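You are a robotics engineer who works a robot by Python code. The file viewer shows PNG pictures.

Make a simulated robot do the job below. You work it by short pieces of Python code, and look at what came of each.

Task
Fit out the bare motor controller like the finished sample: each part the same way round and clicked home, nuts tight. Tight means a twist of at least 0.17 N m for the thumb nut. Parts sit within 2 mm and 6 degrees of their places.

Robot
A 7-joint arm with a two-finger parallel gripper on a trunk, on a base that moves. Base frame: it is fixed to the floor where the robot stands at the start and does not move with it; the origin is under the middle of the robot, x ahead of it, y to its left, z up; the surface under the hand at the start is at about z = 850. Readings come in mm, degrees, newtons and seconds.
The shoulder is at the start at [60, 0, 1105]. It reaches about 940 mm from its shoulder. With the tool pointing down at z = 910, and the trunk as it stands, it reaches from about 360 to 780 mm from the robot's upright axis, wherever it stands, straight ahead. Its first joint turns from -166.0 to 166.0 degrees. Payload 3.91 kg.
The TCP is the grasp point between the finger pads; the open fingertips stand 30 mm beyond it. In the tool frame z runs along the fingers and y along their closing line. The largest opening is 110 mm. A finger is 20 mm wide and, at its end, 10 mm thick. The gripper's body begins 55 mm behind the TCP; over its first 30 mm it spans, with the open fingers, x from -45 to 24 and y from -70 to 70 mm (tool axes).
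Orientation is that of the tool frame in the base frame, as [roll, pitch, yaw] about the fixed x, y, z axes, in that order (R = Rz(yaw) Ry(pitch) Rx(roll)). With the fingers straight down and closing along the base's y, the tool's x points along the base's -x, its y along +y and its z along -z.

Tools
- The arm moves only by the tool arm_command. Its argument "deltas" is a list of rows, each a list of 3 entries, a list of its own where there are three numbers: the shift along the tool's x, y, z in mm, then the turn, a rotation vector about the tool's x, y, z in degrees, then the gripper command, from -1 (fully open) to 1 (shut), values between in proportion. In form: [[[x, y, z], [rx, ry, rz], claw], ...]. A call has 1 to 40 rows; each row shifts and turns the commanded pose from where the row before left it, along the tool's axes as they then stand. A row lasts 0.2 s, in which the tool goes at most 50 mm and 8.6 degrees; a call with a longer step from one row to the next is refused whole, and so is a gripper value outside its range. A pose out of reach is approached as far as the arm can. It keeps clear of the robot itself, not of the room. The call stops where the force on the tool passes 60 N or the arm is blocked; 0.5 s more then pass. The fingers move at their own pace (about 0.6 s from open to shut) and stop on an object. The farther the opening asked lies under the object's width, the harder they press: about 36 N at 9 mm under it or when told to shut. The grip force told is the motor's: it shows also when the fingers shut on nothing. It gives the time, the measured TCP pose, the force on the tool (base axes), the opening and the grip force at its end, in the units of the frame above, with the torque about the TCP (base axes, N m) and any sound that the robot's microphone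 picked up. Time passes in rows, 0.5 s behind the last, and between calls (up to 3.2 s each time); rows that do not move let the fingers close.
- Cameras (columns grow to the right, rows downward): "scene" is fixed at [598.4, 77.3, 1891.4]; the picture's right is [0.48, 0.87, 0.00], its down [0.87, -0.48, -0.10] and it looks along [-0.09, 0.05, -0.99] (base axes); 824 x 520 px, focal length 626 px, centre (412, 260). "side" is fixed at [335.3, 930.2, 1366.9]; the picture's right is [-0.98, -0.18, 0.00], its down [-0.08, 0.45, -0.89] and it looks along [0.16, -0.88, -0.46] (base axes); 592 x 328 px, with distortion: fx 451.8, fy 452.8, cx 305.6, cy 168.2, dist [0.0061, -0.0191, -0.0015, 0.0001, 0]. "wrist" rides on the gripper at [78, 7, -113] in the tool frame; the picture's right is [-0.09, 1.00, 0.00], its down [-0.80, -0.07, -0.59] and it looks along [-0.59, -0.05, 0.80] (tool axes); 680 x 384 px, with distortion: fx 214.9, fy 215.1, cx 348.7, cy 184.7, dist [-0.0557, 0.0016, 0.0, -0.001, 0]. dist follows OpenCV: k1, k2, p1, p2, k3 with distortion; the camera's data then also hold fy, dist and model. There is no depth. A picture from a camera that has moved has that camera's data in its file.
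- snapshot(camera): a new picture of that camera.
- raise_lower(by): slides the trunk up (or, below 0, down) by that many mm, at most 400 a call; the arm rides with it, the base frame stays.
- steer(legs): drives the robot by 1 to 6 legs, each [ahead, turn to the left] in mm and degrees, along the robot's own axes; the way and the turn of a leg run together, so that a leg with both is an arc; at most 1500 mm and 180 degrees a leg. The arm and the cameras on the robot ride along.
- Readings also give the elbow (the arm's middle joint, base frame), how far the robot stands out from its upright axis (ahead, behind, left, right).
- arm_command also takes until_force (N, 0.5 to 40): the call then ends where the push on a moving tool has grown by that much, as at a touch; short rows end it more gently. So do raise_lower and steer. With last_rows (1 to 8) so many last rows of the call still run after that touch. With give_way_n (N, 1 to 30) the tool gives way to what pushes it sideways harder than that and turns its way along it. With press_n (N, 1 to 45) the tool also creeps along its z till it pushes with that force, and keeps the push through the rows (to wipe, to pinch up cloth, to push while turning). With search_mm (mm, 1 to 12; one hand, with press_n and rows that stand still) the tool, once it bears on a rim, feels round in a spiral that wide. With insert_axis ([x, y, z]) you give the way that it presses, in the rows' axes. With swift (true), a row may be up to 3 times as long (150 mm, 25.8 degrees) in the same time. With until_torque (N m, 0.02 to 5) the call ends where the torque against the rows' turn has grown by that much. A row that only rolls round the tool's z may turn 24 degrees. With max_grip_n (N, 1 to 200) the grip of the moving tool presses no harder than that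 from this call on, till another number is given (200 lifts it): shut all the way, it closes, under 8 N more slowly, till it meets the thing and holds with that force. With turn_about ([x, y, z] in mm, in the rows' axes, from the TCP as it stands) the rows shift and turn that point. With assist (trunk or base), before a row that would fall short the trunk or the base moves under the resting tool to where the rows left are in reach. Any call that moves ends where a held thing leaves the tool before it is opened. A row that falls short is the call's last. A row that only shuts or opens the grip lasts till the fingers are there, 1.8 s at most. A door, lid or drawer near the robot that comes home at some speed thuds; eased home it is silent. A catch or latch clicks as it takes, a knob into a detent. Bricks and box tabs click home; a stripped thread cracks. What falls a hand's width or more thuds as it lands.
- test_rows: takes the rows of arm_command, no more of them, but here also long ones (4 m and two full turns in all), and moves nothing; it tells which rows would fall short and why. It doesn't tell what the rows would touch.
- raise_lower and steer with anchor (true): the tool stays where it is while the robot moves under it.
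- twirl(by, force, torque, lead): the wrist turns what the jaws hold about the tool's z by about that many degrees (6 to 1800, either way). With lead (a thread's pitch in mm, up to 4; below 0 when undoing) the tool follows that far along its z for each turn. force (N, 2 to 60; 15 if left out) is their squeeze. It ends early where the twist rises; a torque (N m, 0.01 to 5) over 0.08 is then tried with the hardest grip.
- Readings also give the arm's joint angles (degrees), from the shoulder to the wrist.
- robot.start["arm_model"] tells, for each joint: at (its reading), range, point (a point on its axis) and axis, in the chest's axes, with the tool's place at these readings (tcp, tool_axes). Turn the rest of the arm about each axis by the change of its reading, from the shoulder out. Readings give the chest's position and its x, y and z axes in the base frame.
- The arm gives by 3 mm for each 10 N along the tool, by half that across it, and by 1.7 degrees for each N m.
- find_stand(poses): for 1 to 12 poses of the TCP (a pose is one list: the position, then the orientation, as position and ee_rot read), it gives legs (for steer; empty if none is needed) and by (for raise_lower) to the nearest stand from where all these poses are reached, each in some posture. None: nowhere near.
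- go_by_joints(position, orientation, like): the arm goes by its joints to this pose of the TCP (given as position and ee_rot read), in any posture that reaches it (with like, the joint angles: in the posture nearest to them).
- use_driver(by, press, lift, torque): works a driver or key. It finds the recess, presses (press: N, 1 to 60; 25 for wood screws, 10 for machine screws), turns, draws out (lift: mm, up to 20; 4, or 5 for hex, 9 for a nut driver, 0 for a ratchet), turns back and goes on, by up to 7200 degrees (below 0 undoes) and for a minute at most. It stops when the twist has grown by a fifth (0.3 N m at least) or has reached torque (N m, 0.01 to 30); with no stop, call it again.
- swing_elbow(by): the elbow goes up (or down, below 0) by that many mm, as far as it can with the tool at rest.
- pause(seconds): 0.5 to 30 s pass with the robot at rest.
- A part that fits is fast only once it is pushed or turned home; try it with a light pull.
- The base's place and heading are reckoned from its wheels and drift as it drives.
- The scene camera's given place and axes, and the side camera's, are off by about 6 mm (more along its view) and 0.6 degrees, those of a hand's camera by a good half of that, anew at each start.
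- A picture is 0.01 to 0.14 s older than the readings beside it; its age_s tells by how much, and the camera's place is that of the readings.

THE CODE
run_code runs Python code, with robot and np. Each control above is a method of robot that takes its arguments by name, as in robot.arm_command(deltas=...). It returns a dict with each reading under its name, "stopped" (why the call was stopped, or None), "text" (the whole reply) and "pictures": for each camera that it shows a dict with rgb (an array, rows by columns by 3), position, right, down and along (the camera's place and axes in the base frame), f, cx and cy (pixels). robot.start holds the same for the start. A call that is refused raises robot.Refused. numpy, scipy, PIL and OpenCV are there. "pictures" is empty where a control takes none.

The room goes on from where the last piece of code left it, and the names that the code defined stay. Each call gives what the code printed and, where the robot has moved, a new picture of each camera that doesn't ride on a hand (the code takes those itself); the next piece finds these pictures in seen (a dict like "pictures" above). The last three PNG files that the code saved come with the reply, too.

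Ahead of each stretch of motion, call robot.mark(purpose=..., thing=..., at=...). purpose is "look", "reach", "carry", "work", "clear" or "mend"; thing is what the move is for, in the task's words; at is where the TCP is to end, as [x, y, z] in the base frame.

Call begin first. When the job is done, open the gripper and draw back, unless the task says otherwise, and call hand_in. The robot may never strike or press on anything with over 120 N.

Request:
begin()

```text
The code runs in /workdir/runs/start0.
clock: 0.0
position: [411.1, -0.2, 1185.3]
ee_rot: [180.0, 0.0, 180.0]
force: [0.1, -0.5, -0.5]
moment: [0.0, 0.03, -0.03]
gripper_width: 109.8
finger_force: 0.1
joint angles: [9.1, -3.7, 8.6, 115.8, 0.6, 67.9, -0.7]
elbow: [72.3, 3.9, 1490.0]
trunk travel left (down, up): [-550.0, 60.0]
robot x, y, heading: [-2.5, 1.6, -0.3]
stands out: [457.0, 250.0, 258.0, 258.0]
chest position: [0.4, 0.7, 1105.1]
chest axes: [[1.0, 0.0, 0.0], [0.0, 1.0, -0.0001], [0.0, 0.0001, 1.0]]
at 0 s; pictures: scene, side
```

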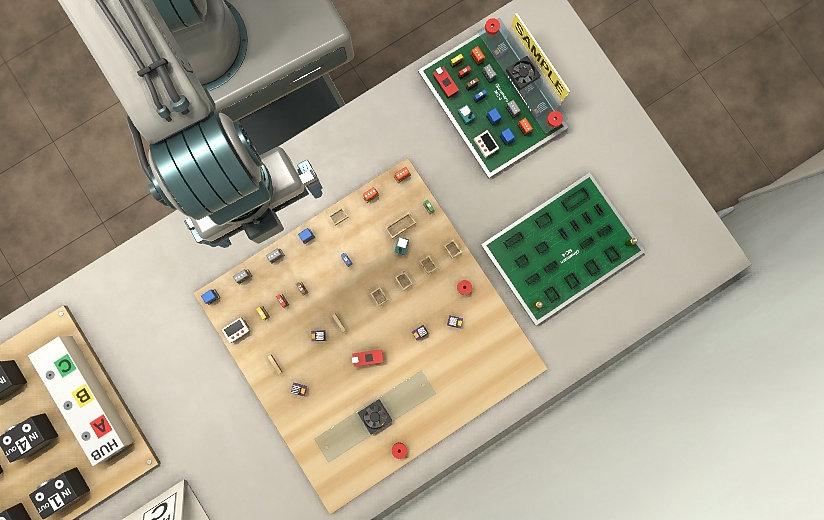

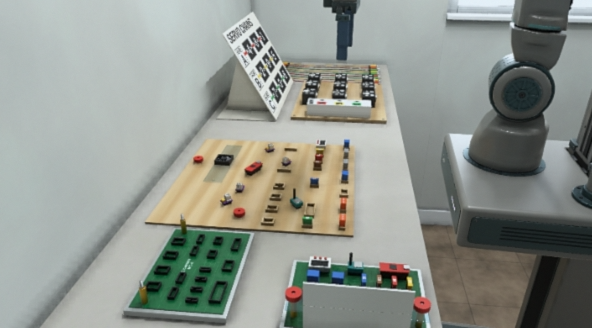

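```python
import numpy as np, cv2
from PIL import Image
print(robot.start.keys())
for k,v in robot.start.items():
    if k not in('pictures',): print(k, v)
for c,p in robot.start['pictures'].items():
    print(c,{k:v for k,v in p.items() if k!='rgb'})
def save(img,name,s=1,box=None):
    im=Image.fromarray(img)
    if box: im=im.crop(box)
    if s!=1: im=im.resize((int(im.width*s),int(im.height*s)),Image.BICUBIC)
    im.save(name)
sc=robot.start['pictures']['scene']['rgb']
save(sc,'a.png',6,(405,0,605,190))
save(sc,'b.png',6,(465,160,665,340))
save(sc,'c.png',3.5,(180,140,560,520))
```

```text
dict_keys(['stopped', 'text', 'clock', 'position', 'ee_rot', 'force', 'moment', 'gripper_width', 'finger_force', 'joint angles', 'elbow', 'trunk travel left (down, up)', 'robot x, y, heading', 'stands out', 'chest position', 'chest axes', 'pictures', 'arm_model'])
stopped None
text clock: 0.0
position: [411.1, -0.2, 1185.3]
ee_rot: [180.0, 0.0, 180.0]
force: [0.1, -0.5, -0.5]
moment: [0.0, 0.03, -0.03]
gripper_width: 109.8
finger_force: 0.1
joint angles: [9.1, -3.7, 8.6, 115.8, 0.6, 67.9, -0.7]
elbow: [72.3, 3.9, 1490.0]
trunk travel left (down, up): [-550.0, 60.0]
robot x, y, heading: [-2.5, 1.6, -0.3]
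stands out: [457.0, 250.0, 258.0, 258.0]
chest position: [0.4, 0.7, 1105.1]
chest axes: [[1.0, 0.0, 0.0], [0.0, 1.0, -0.0001], [0.0, 0.0001, 1.0]]
clock 0.0
position [411.1, -0.2, 1185.3]
ee_rot [180.0, 0.0, 180.0]
force [0.1, -0.5, -0.5]
moment [0.0, 0.03, -0.03]
gripper_width 109.8
finger_force 0.1
joint angles [9.1, -3.7, 8.6, 115.8, 0.6, 67.9, -0.7]
elbow [72.3, 3.9, 1490.0]
trunk travel left (down, up) [-550.0, 60.0]
robot x, y, heading [-2.5, 1.6, -0.3]
stands out [457.0, 250.0, 258.0, 258.0]
chest position [0.4, 0.7, 1105.1]
chest axes [[1.0, 0.0, 0.0], [0.0, 1.0, -0.0001], [0.0, 0.0001, 1.0]]
arm_model {'at': [9.06, -3.75, 8.56, 115.76, 0.6, 67.94, -0.74], 'range': [[-164.0, 164.0], [-84.0, 118.0], [-147.0, 147.0], [2.0, 147.0], [-164.0, 164.0], [-115.0, 115.0], [-172.0, 172.0]], 'point': [[60.0, -0.1, -159.9], [60.0, -0.1, 0.1], [52.6, 1.1, 113.8], [73.2, 3.5, 381.7], [191.2, 2.3, 374.7], [411.7, -0.5, 285.3], [411.7, -0.5, 215.3]], 'axis': [[0.0, 0.0001, -1.0], [0.1575, 0.9875, 0.0001], [-0.0645, 0.0102, 0.9979], [0.0091, 0.9999, -0.0096], [0.9267, -0.012, -0.3755], [0.013, 0.9999, 0.0], [0.0, 0.0, -1.0]], 'slides': [False, False, False, False, False, False, False], 'tcp': [411.7, -0.5, 80.3], 'tool_axes': [[-1.0, 0.0001, 0.0], [0.0001, 1.0, 0.0], [0.0, 0.0, -1.0]]}
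scene {'position': array([ 598.4,   77.3, 1891.4]), 'right': array([0.4848, 0.8746, 0.    ]), 'down': array([ 0.8702, -0.4823, -0.1008]), 'along': array([-0.0882,  0.0489, -0.9949]), 'f': 626.5, 'cx': 412.0, 'cy': 260.0, 'age_s': 0.095}
wrist {'position': array([ 332.2,    6.1, 1299.1]), 'right': array([8.840e-02, 9.961e-01, 9.000e-04]), 'down': array([ 0.8014, -0.0717,  0.5939]), 'along': array([ 0.5916, -0.0517, -0.8046]), 'f': 214.9, 'cx': 348.7, 'cy': 184.7, 'fy': 215.1, 'dist': array([-0.0557,  0.0016,  0.    , -0.001 ,  0.    ]), 'model': 'radial', 'age_s': 0.042}
side {'position': array([ 335.3,  930.2, 1366.9]), 'right': array([-0.9845, -0.1755,  0.    ]), 'down': array([-0.0803,  0.4503, -0.8893]), 'along': array([ 0.156 , -0.8755, -0.4574]), 'f': 451.8, 'cx': 305.6, 'cy': 168.2, 'fy': 452.8, 'dist': array([ 0.0061, -0.0191, -0.0015,  0.0001,  0.    ]), 'model': 'radial', 'age_s': 0.096}
at 0 s; pictures: a.png, b.png, c.png
```

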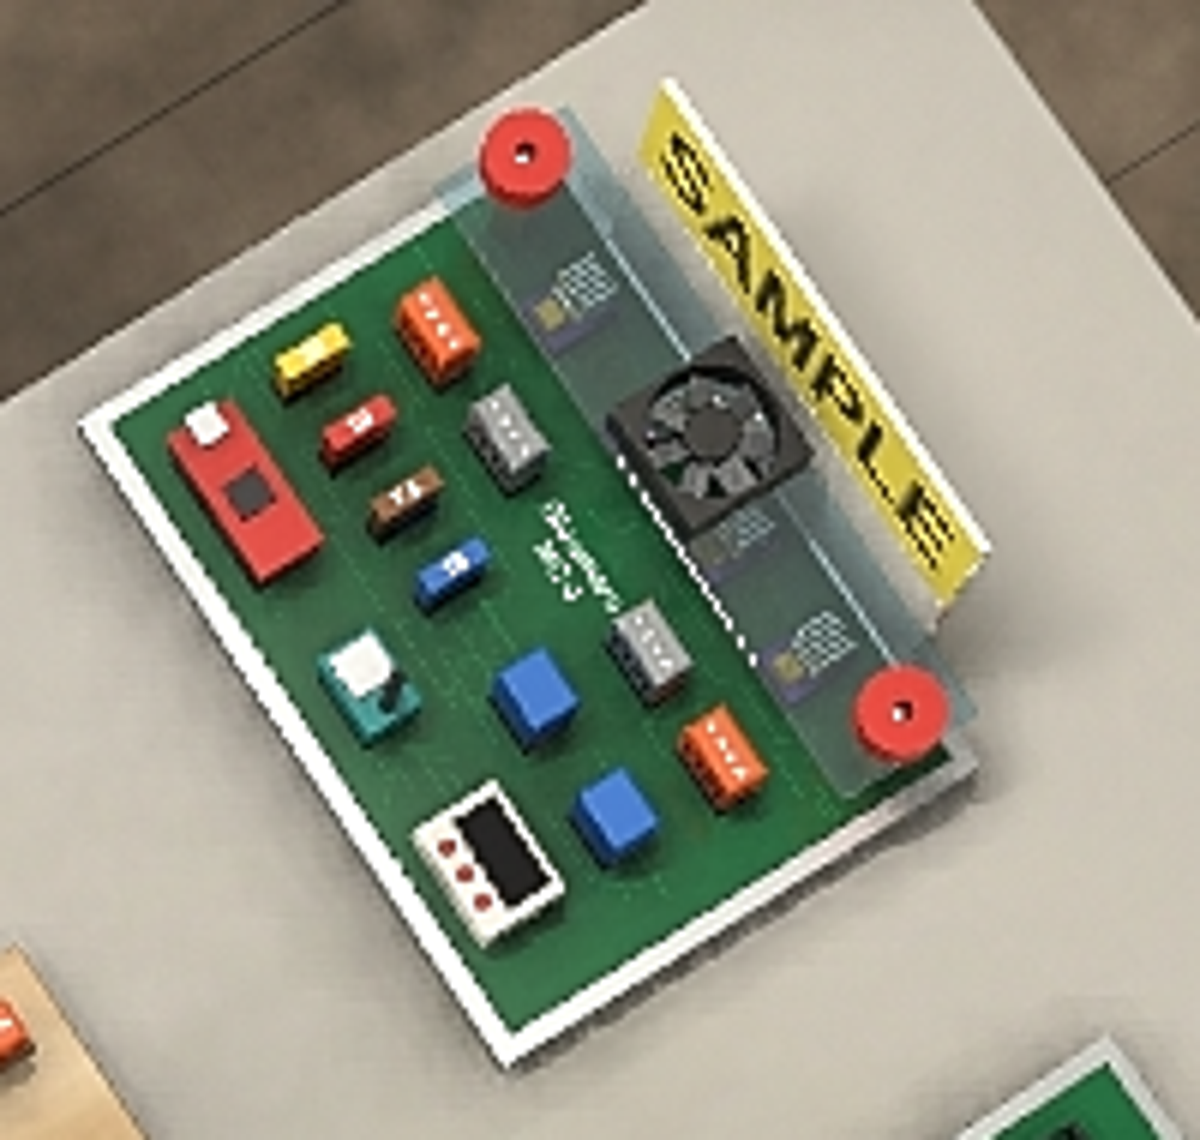

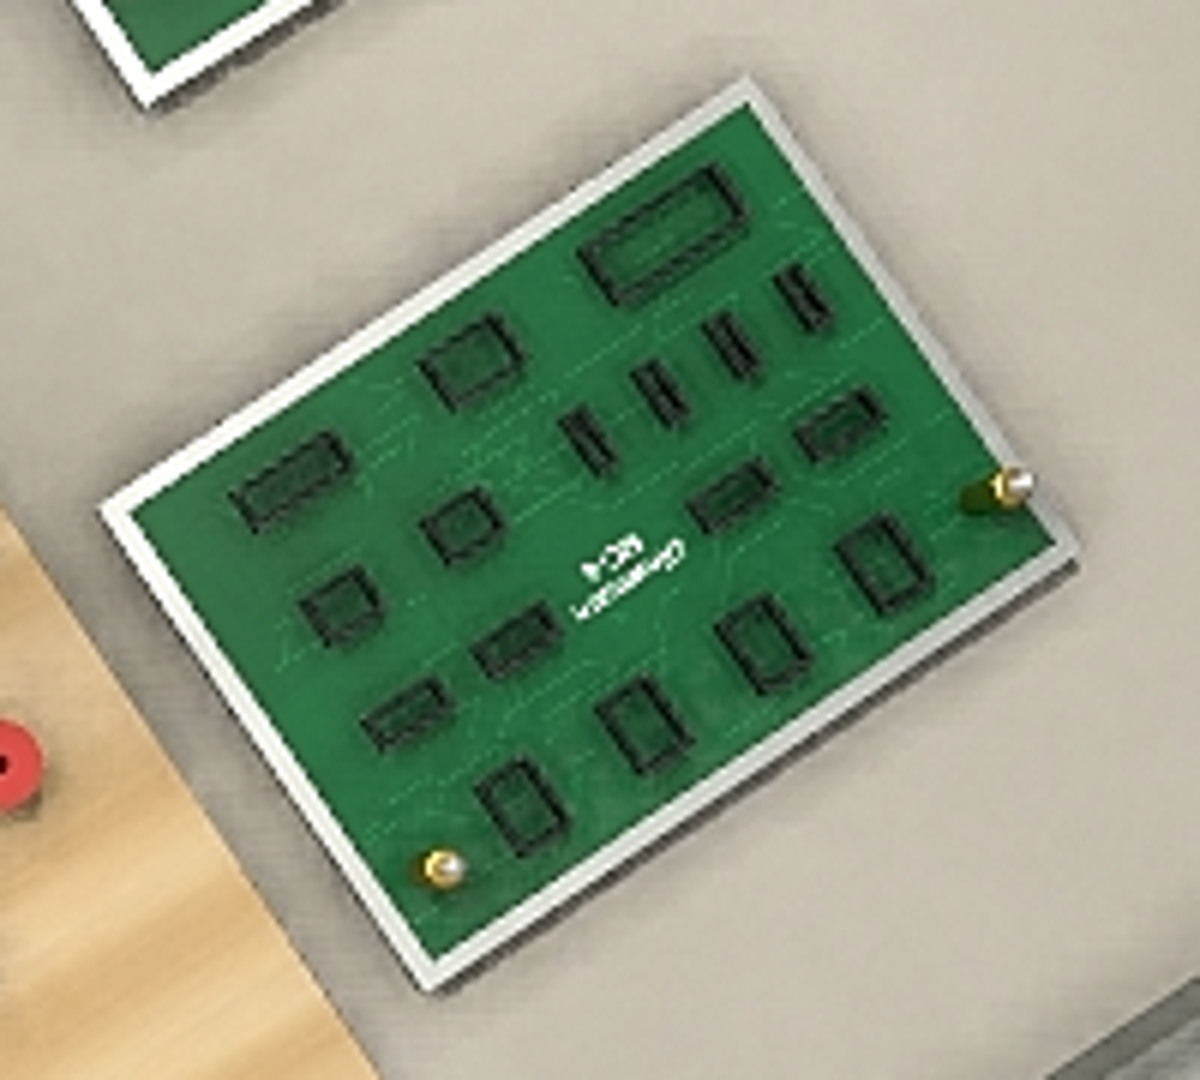

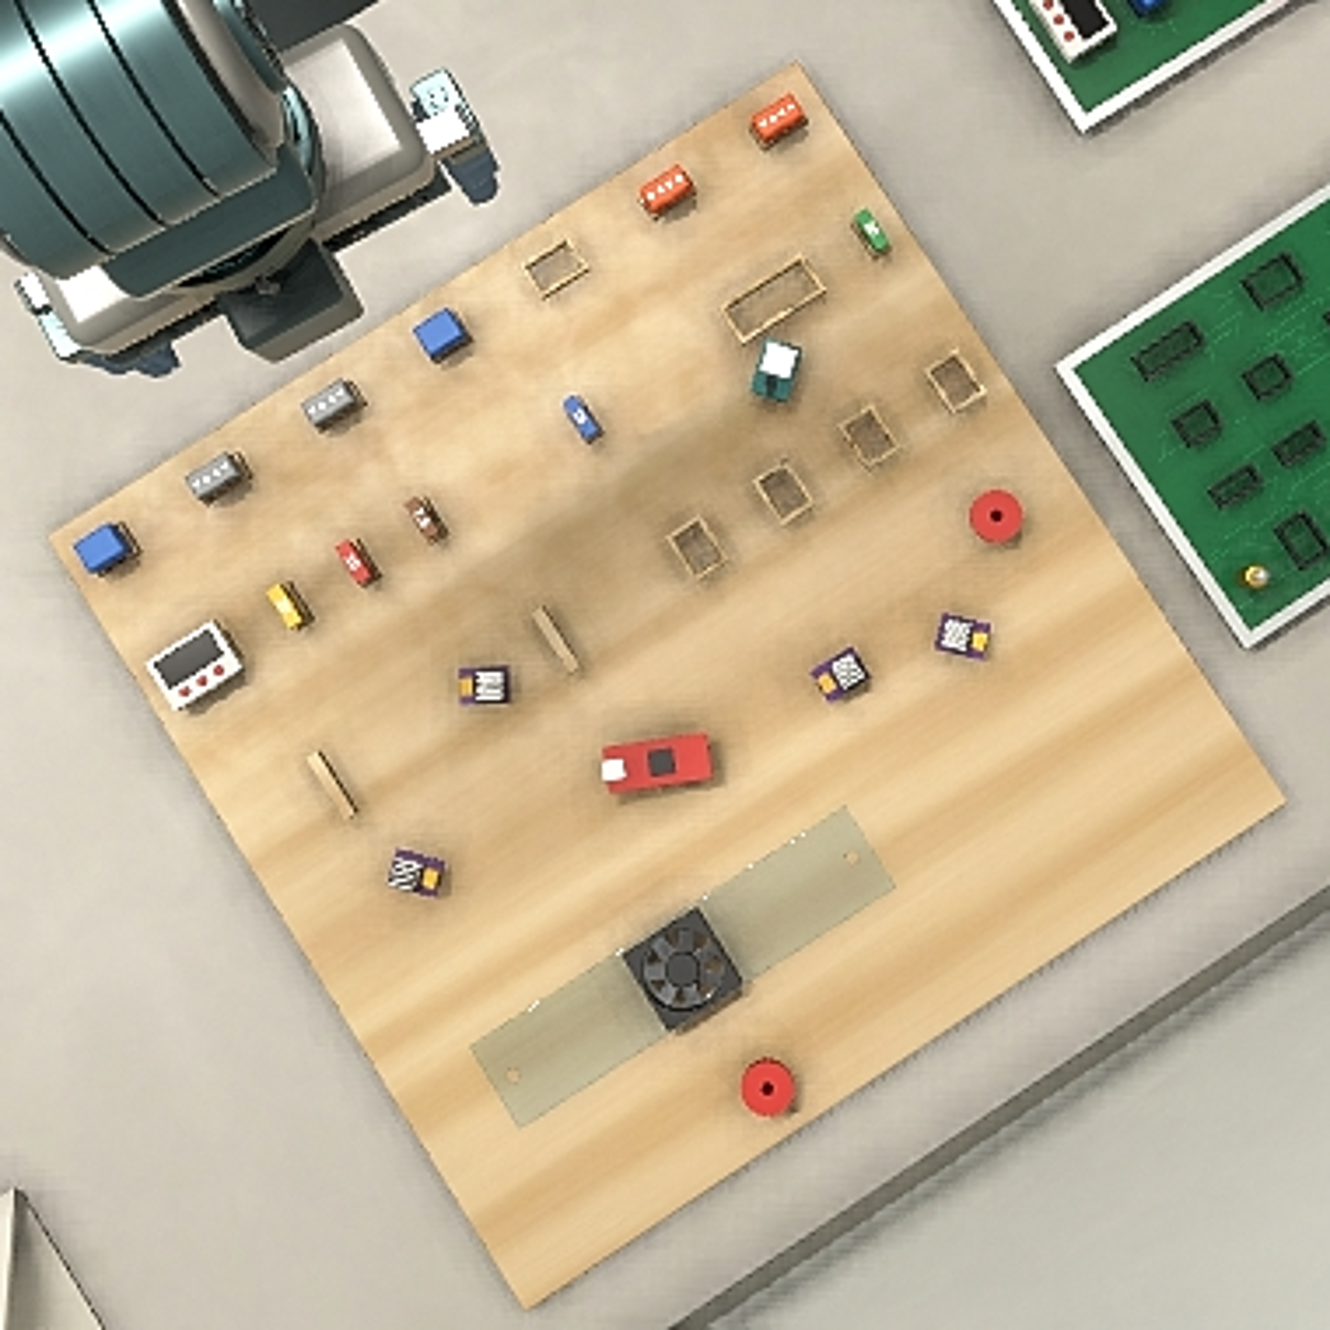

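```python
from scipy.spatial.transform import Rotation as Rot
from PIL import ImageDraw
def proj(cam,P):
    P=np.asarray(P,float); d=P-np.asarray(cam['position'])
    x=d@np.asarray(cam['right']); y=d@np.asarray(cam['down']); z=d@np.asarray(cam['along'])
    x=x/z;y=y/z
    if 'dist' in cam:
        k1,k2,p1,p2,k3=cam['dist']; r2=x*x+y*y; f=1+k1*r2+k2*r2*r2+k3*r2**3
        x,y=x*f+2*p1*x*y+p2*(r2+2*x*x), y*f+p1*(r2+2*y*y)+2*p2*x*y
    return np.stack([cam['f']*x+cam['cx'],cam.get('fy',cam['f'])*y+cam['cy']],-1)
def ray(cam,uv):
    uv=np.asarray(uv,float)
    xd=(uv[...,0]-cam['cx'])/cam['f']; yd=(uv[...,1]-cam['cy'])/cam.get('fy',cam['f'])
    x,y=xd.copy(),yd.copy()
    if 'dist' in cam:
        k1,k2,p1,p2,k3=cam['dist']
        for _ in range(40):
            r2=x*x+y*y; f=1+k1*r2+k2*r2*r2+k3*r2**3
            x,y=(xd-2*p1*x*y-p2*(r2+2*x*x))/f,(yd-p1*(r2+2*y*y)-2*p2*x*y)/f
    d=x[...,None]*np.asarray(cam['right'])+y[...,None]*np.asarray(cam['down'])+np.asarray(cam['along'])
    return d/np.linalg.norm(d,axis=-1,keepdims=True)
def hit(cam,uv,z):
    d=ray(cam,uv); p=np.asarray(cam['position'])
    return p+d*((z-p[2])/d[...,2])[...,None]
def ortho(cam,x0,x1,y0,y1,z,s,grid=50,name=None):
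    # picture: up = +x, left = +y
    xs=x1-(np.arange(int((x1-x0)*s))+.5)/s; ys=y1-(np.arange(int((y1-y0)*s))+.5)/s
    X,Y=np.meshgrid(xs,ys,indexing='ij')
    uv=proj(cam,np.stack([X,Y,np.full_like(X,z)],-1)).astype(np.float32)
    im=cv2.remap(cam['rgb'],uv[...,0],uv[...,1],cv2.INTER_CUBIC)
    im=Image.fromarray(im); d=ImageDraw.Draw(im)
    if grid:
        for x in np.arange(np.ceil(x0/grid)*grid,x1,grid):
            r=(x1-x)*s; d.line([(0,r),(12,r)],fill=(255,0,255)); d.text((14,r-5),str(int(x)),fill=(255,0,255))
            for y in np.arange(np.ceil(y0/grid)*grid,y1,grid):
                c=(y1-y)*s; d.line([(c-3,r),(c+3,r)],fill=(255,0,255)); d.line([(c,r-3),(c,r+3)],fill=(255,0,255))
        for y in np.arange(np.ceil(y0/grid)*grid,y1,grid):
            c=(y1-y)*s; d.line([(c,0),(c,12)],fill=(255,0,255)); d.text((c-8,14),str(int(y)),fill=(255,0,255))
    if name: im.save(name)
    return im
S0=robot.start['pictures']['scene']; W0=robot.start['pictures']['wrist']; D0=robot.start['pictures']['side']
ortho(S0,200,850,-330,620,855,1.6,name='a.png')
save(W0['rgb'],'b.png',2.2)
save(D0['rgb'],'c.png',4.5,(110,120,450,328))
```

```text
at 0 s; pictures: a.png, b.png, c.png
```

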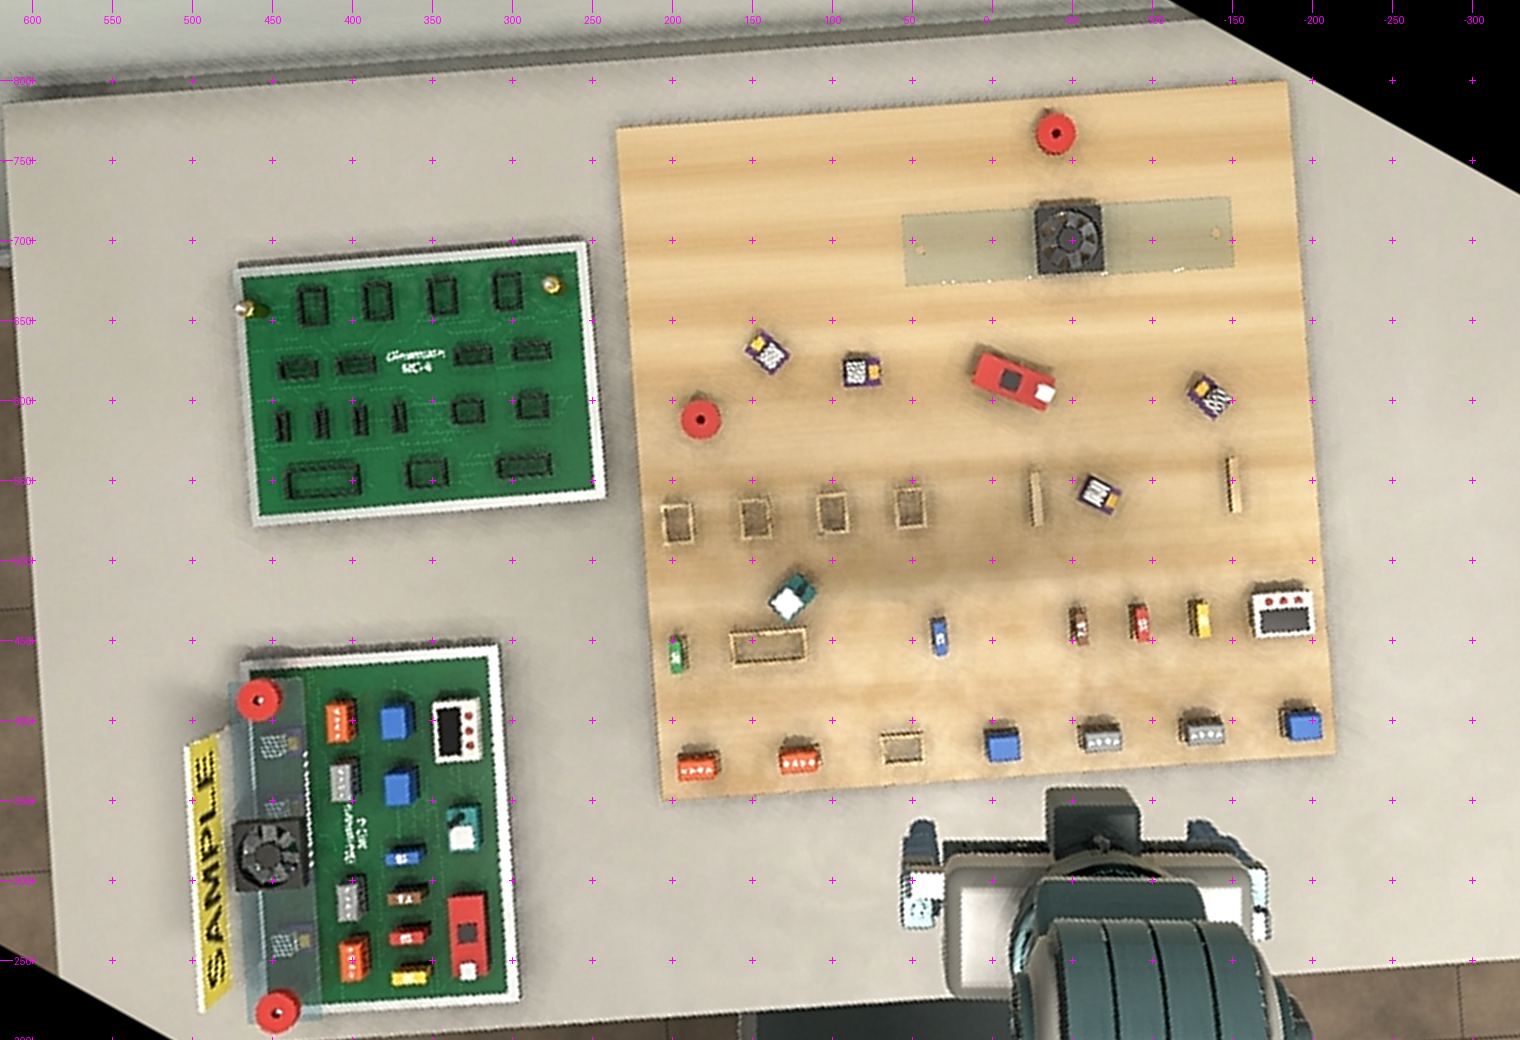

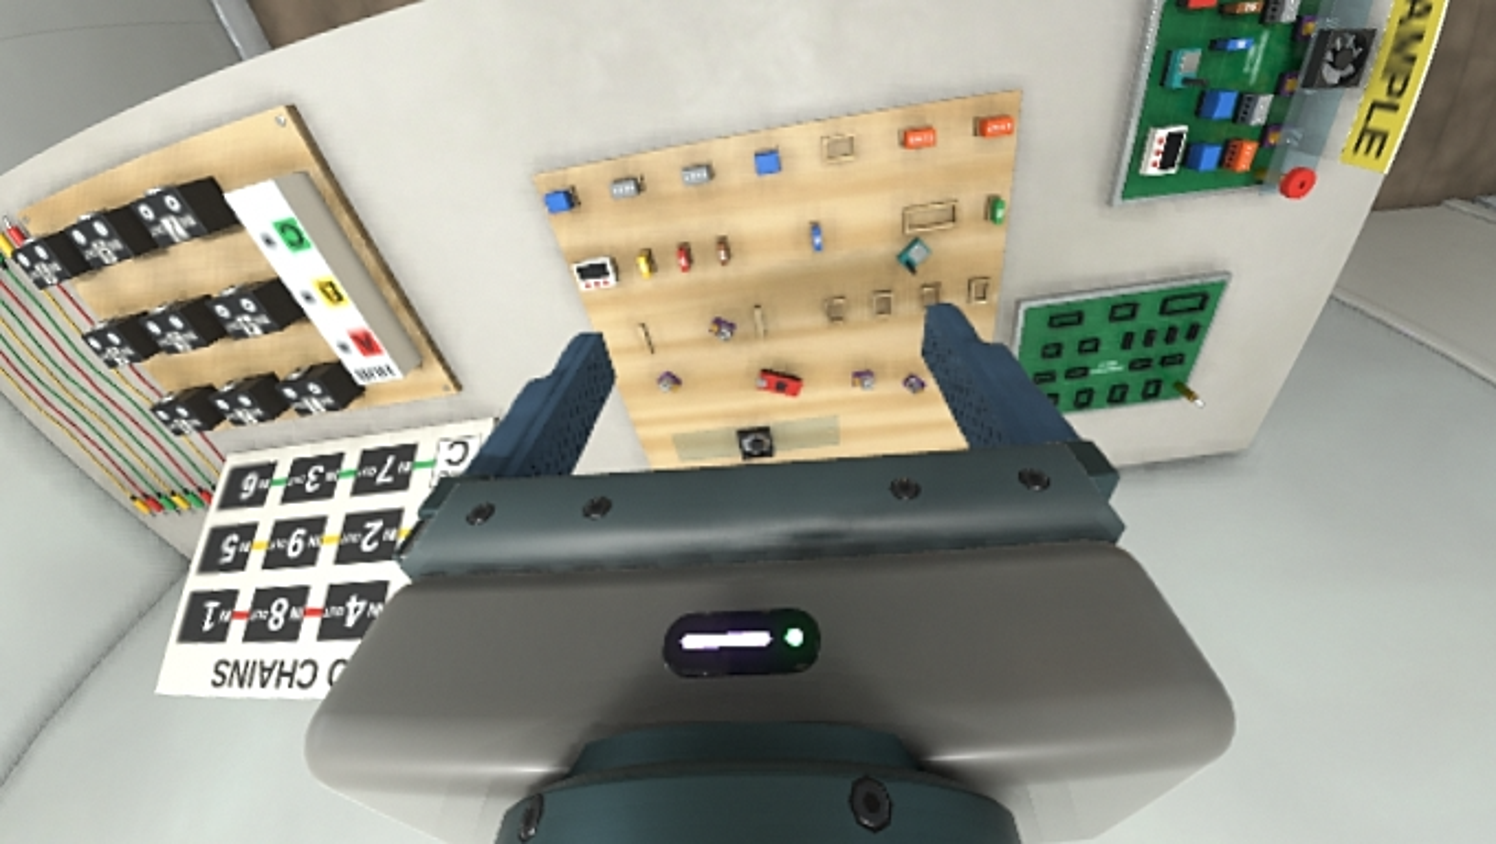

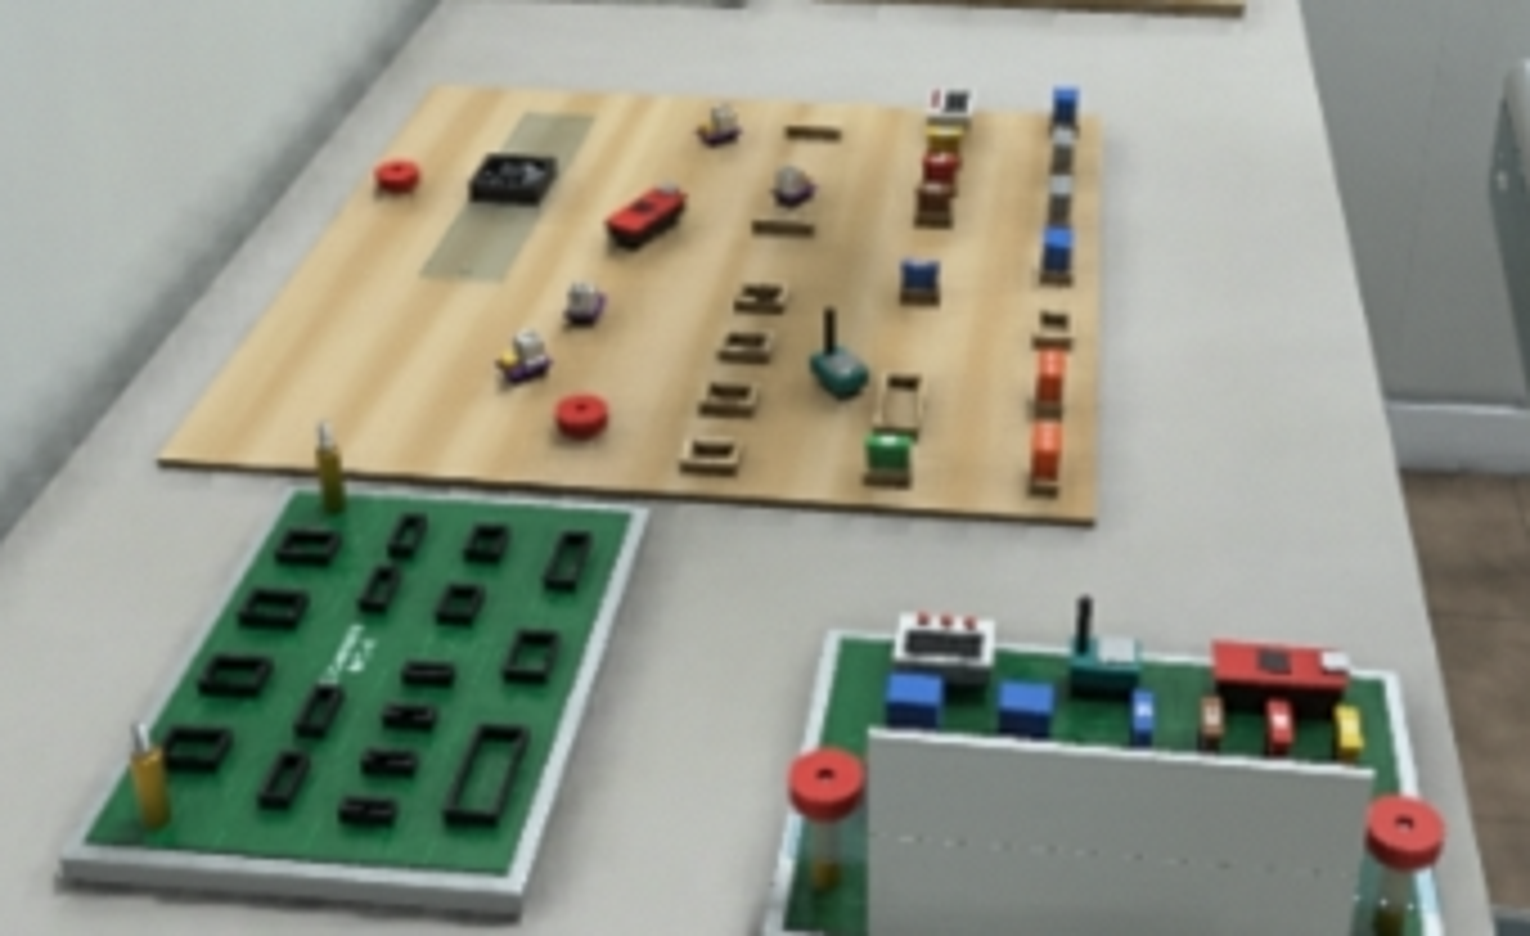

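```python
def snap(c,n=1):
    ims=[];
    for i in range(n):
        r=robot.snapshot(camera=c); p=r['pictures'][c]; ims.append(p['rgb'].astype(np.float32))
    p=dict(p); p['rgb']=np.clip(np.mean(ims,0)+.5,0,255).astype(np.uint8); p['std']=float(np.std(ims,0).mean()); p['r']={k:v for k,v in r.items() if k not in('pictures',)}
    return p
S0=snap('scene',6); D0=snap('side',6); W0=snap('wrist',6)
print(S0['std'],D0['std'],W0['std']); print(W0['r'])
save(S0['rgb'],'a.png',3,(100,0,440,200))
save(D0['rgb'],'b.png',3,(300,0,592,328))
ortho(S0,210,450,285,520,875,5.5,name='c.png')
for P in ([[655,460,935,180,0,180]],[[767,-40,890,180,0,180]],[[655,460,935,180,0,180],[767,-40,890,180,0,180],[372,183,900,180,0,90],[375,120,900,180,0,90],[395,-193,900,180,0,180],[660,425,900,180,0,180]]):
    try:
        r=robot.find_stand(poses=P); print(r['text'])
    except Exception as e: print(e)
```

```text
0.6727810502052307 0.6635825634002686 5.828509330749512
{'stopped': None, 'text': 'taken', 'taken': ''}
legs: [[0.0, -90.0], [-375.0, 0.0], [0.0, 90.0]]
by: 0.0
legs: None
by: None
legs: None
by: None
at 0 s; pictures: scene, side, a.png, b.png, c.png
```

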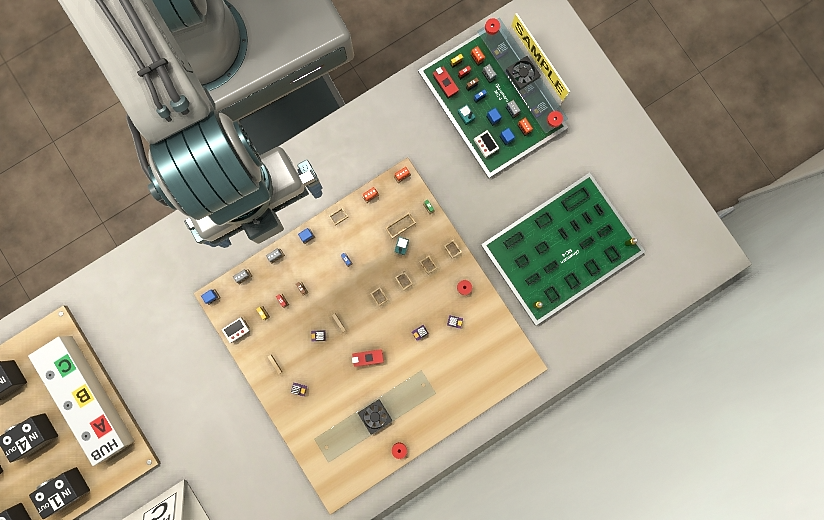

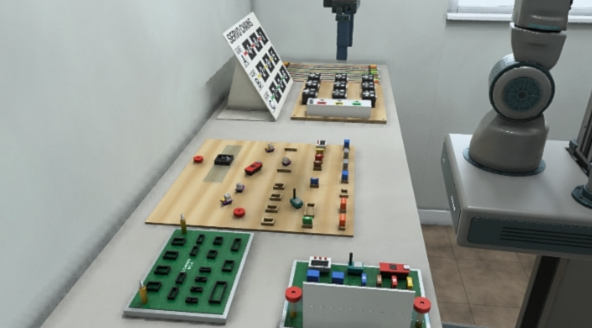

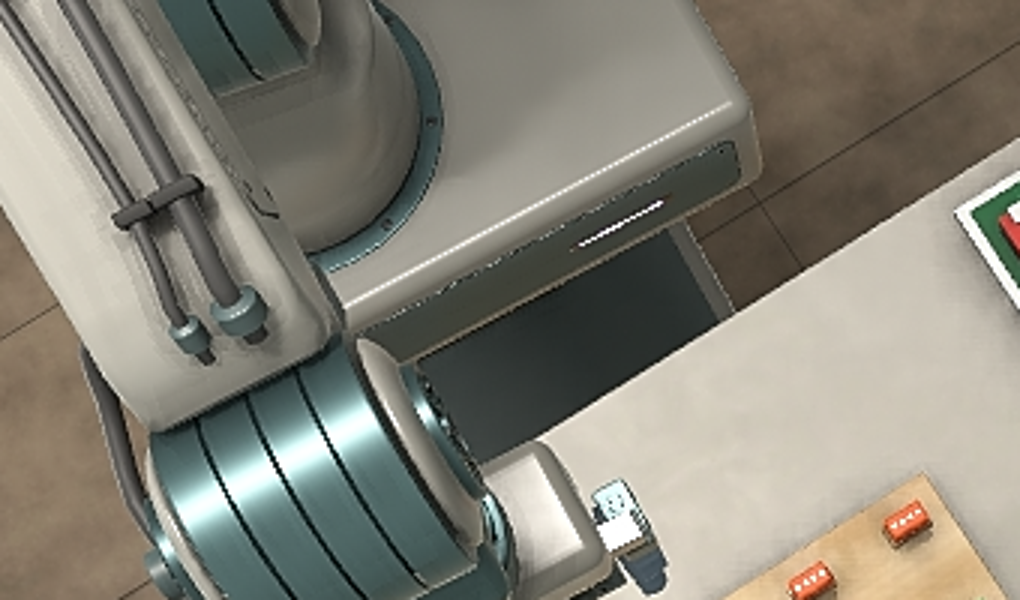

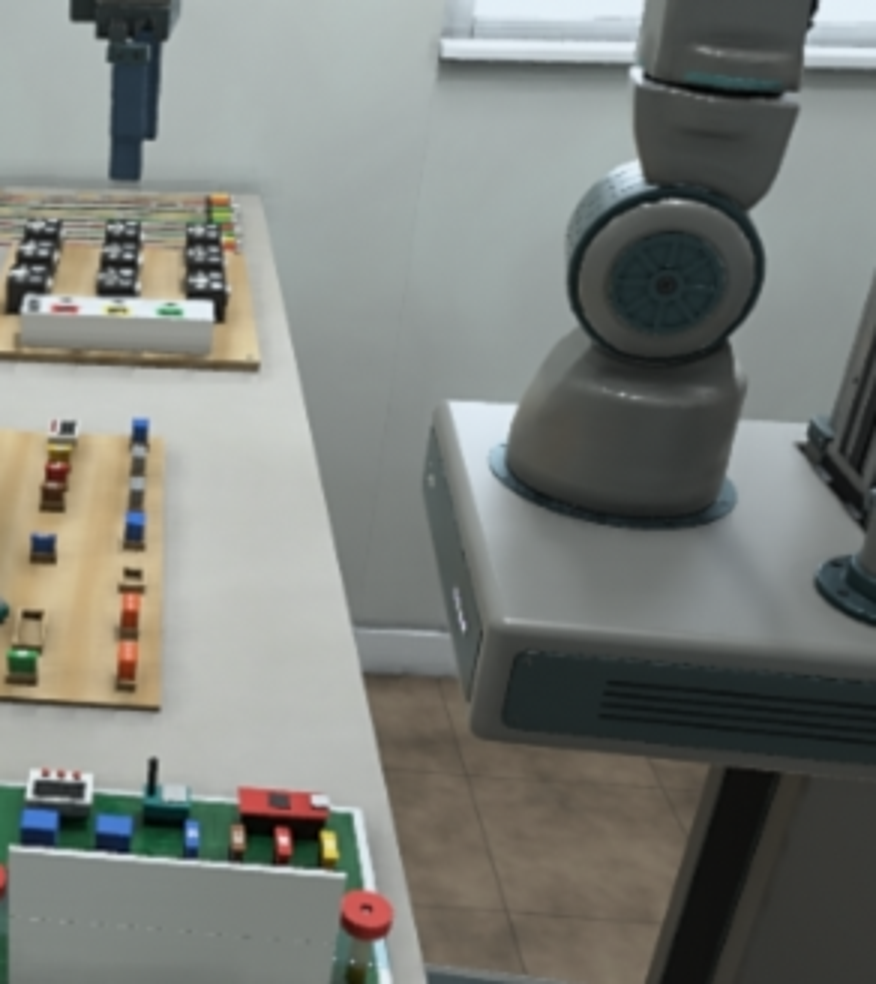

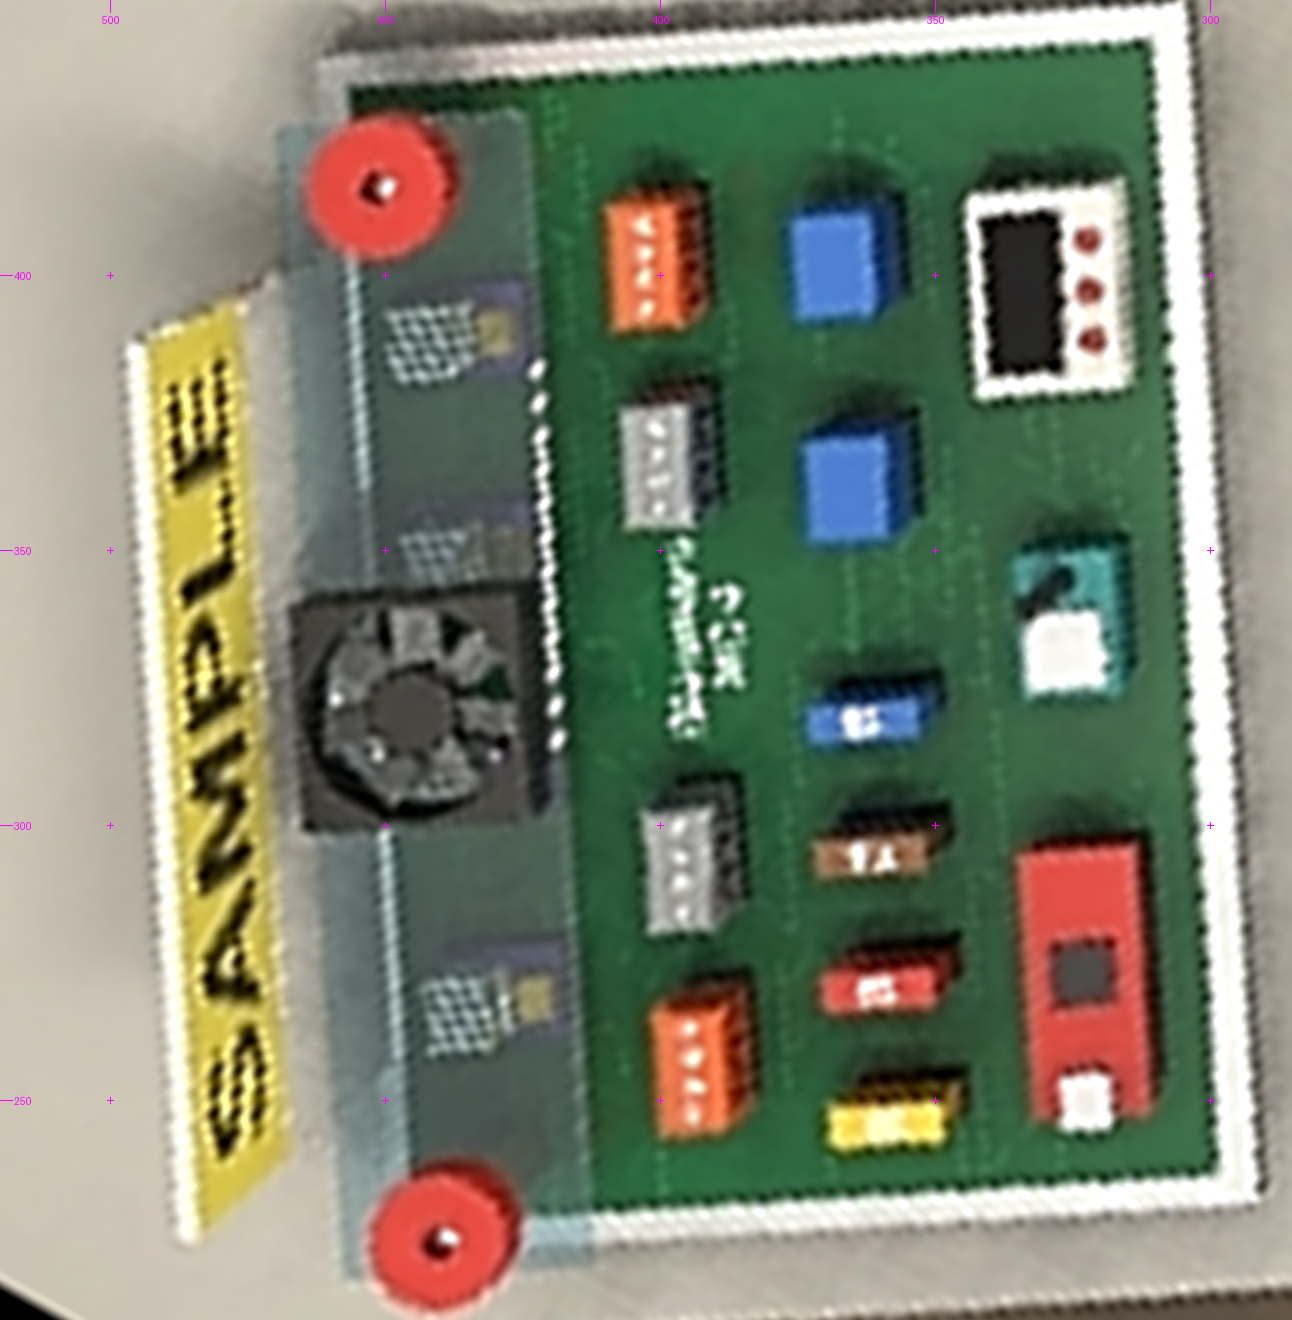

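```python
def Rm(rpy): return Rot.from_euler('xyz',rpy,degrees=True).as_matrix()
def Rdown(yaw): return Rm([180,0,yaw])
def delta(p0,R0,p1,R1,g):
    return [list(map(float,R0.T@(np.asarray(p1,float)-p0))),list(map(float,Rot.from_matrix(R0.T@R1).as_rotvec(degrees=True))),float(g)]
p0=np.array(robot.start['position']);R0=Rm(robot.start['ee_rot'])
for P in ([767,-40,890,180],[655,460,935,180],[660,425,900,180],[665,300,900,180],[372,183,900,90],[375,0,900,180],[340,0,900,180],[320,0,900,180],[300,0,900,180],[790,0,890,180]):
    try:
        r=robot.test_rows(deltas=[delta(p0,R0,P[:3],Rdown(P[3]),-1)]); print(P,r['text'],'\n')
    except Exception as e: print(P,e)
```

```text
[767, -40, 890, 180] every row is in reach 

[655, 460, 935, 180] would fall short: row 1 (row 1: the arm is stretched; short by 24.0 mm and 0.0 degrees; no clear posture reaches the last pose from here; it does with the base 100.0 mm ahead and 0.0 to the left; it does with the tool turned by [21.0, -21.0, 0.0] degrees about the base axes; with assist the robot looks for a place from which the rows are in reach) 

[660, 425, 900, 180] every row is in reach 

[665, 300, 900, 180] every row is in reach 

[372, 183, 900, 90] every row is in reach 

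[375, 0, 900, 180] every row is in reach 

[340, 0, 900, 180] every row is in reach 

[320, 0, 900, 180] would fall short: row 1 (row 1: joint 4 at its end (1 is at the shoulder); short by 51.0 mm and 0.0 degrees; the last pose is in reach with the trunk moved by -150.0 mm; with assist the robot looks for a place from which the rows are in reach) 

[300, 0, 900, 180] would fall short: row 1 (row 1: joint 4 at its end (1 is at the shoulder); short by 83.0 mm and 0.0 degrees; the last pose is in reach with the trunk moved by -150.0 mm; with assist the robot looks for a place from which the rows are in reach) 

[790, 0, 890, 180] every row is in reach
at 0 s; pictures: scene, side
```

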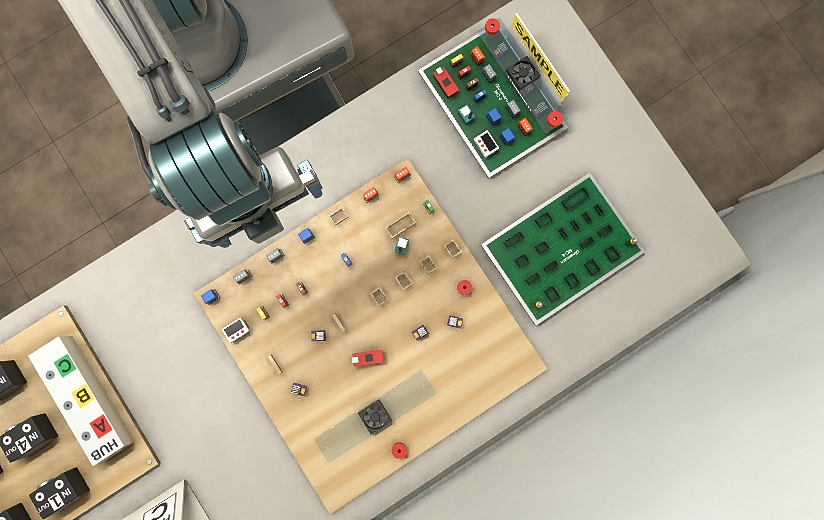

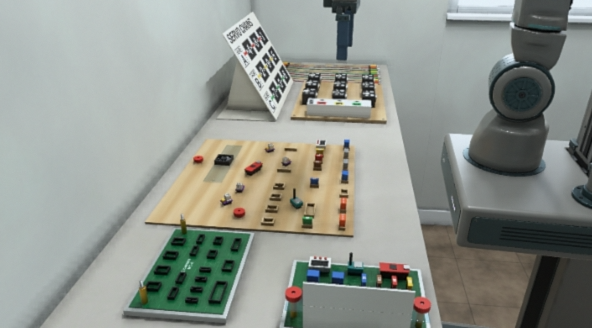

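```python
def tri(obs):
    A=np.zeros((3,3));b=np.zeros(3)
    for cam,uv in obs:
        d=ray(cam,np.array(uv,float));M=np.eye(3)-np.outer(d,d);A+=M;b+=M@np.asarray(cam['position'])
    P=np.linalg.solve(A,b)
    return P.round(1),[np.round(proj(c,P)-uv,1) for c,uv in obs]
print('chest top corner',tri([(S0,(100+738/3,100/3)),(D0,(300+497/3,622/3))]))
print('chest bottom corner',tri([(S0,(100+752/3,183/3)),(D0,(300+478/3,735/3))]))
print('table edge',hit(S0,np.array([[100+540/3,440/3],[100+1020/3,138/3],[0,348]]),850))
print('base edge',hit(S0,np.array([[100+690/3,225/3],[100+735/3,310/3]]),250))
print('tray corner', tri([(S0,(180+797/3.5,140+60/3.5)),(D0,(110+1093/4.5,120+518/4.5)),(W0,(1021/2.2,91/2.2))]))
print('tray corner', tri([(S0,(180+1286/3.5,140+801/3.5)),(D0,(110+160/4.5,120+460/4.5))]))
print('post top', tri([(S0,(465+1018/6,160+482/6)),(D0,(110+138/4.5,120+727/4.5))]))
print('post top', tri([(S0,(465+449/6,160+867/6)),(D0,(110+324/4.5,120+427/4.5))]))
print('board corner', tri([(S0,(465+748/6,160+75/6)),(D0,(110+521/4.5,120+893/4.5))]))
ortho(S0,-400,500,-500,700,0,1,name='a.png',grid=100)
ortho(D0,-700,500,-1200,500,0,0.7,name='b.png',grid=100)
save(W0['rgb'],'c.png',5,(440,0,680,200))
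```

```text
chest top corner (array([163.1, 207.1, 942.7]), [array([4.2, 7.6]), array([ 7.3, -2.2])])
chest bottom corner (array([164.3, 202.8, 855.3]), [array([2.7, 4.5]), array([ 4.7, -1.2])])
table edge [[ 227.58674064   25.98458194  850.        ]
 [ 203.9713421   351.32821097  850.        ]
 [ 304.48818327 -535.73953049  850.        ]]
base edge [[-96.53127062 207.99199135 250.        ]
 [ -7.00099027 205.90193796 250.        ]]
tray corner (array([361.4, 208.6, 857.1]), [array([4.2, 4.8]), array([ 5.2, -1.1]), array([-0.1, -0.4])])
tray corner (array([777.3, 238.7, 854.4]), [array([4. , 2.7]), array([4.1, 0.1])])
post top (array([662.6, 454.4, 905.2]), [array([4.8, 2.9]), array([ 6.1, -0.1])])
post top (array([677.7, 271. , 904.5]), [array([4.5, 3.3]), array([ 4.8, -0. ])])
board corner (array([530.4, 462.4, 862.7]), [array([3.9, 3.1]), array([ 5.8, -0.5])])
at 0 s; pictures: a.png, b.png, c.png
```

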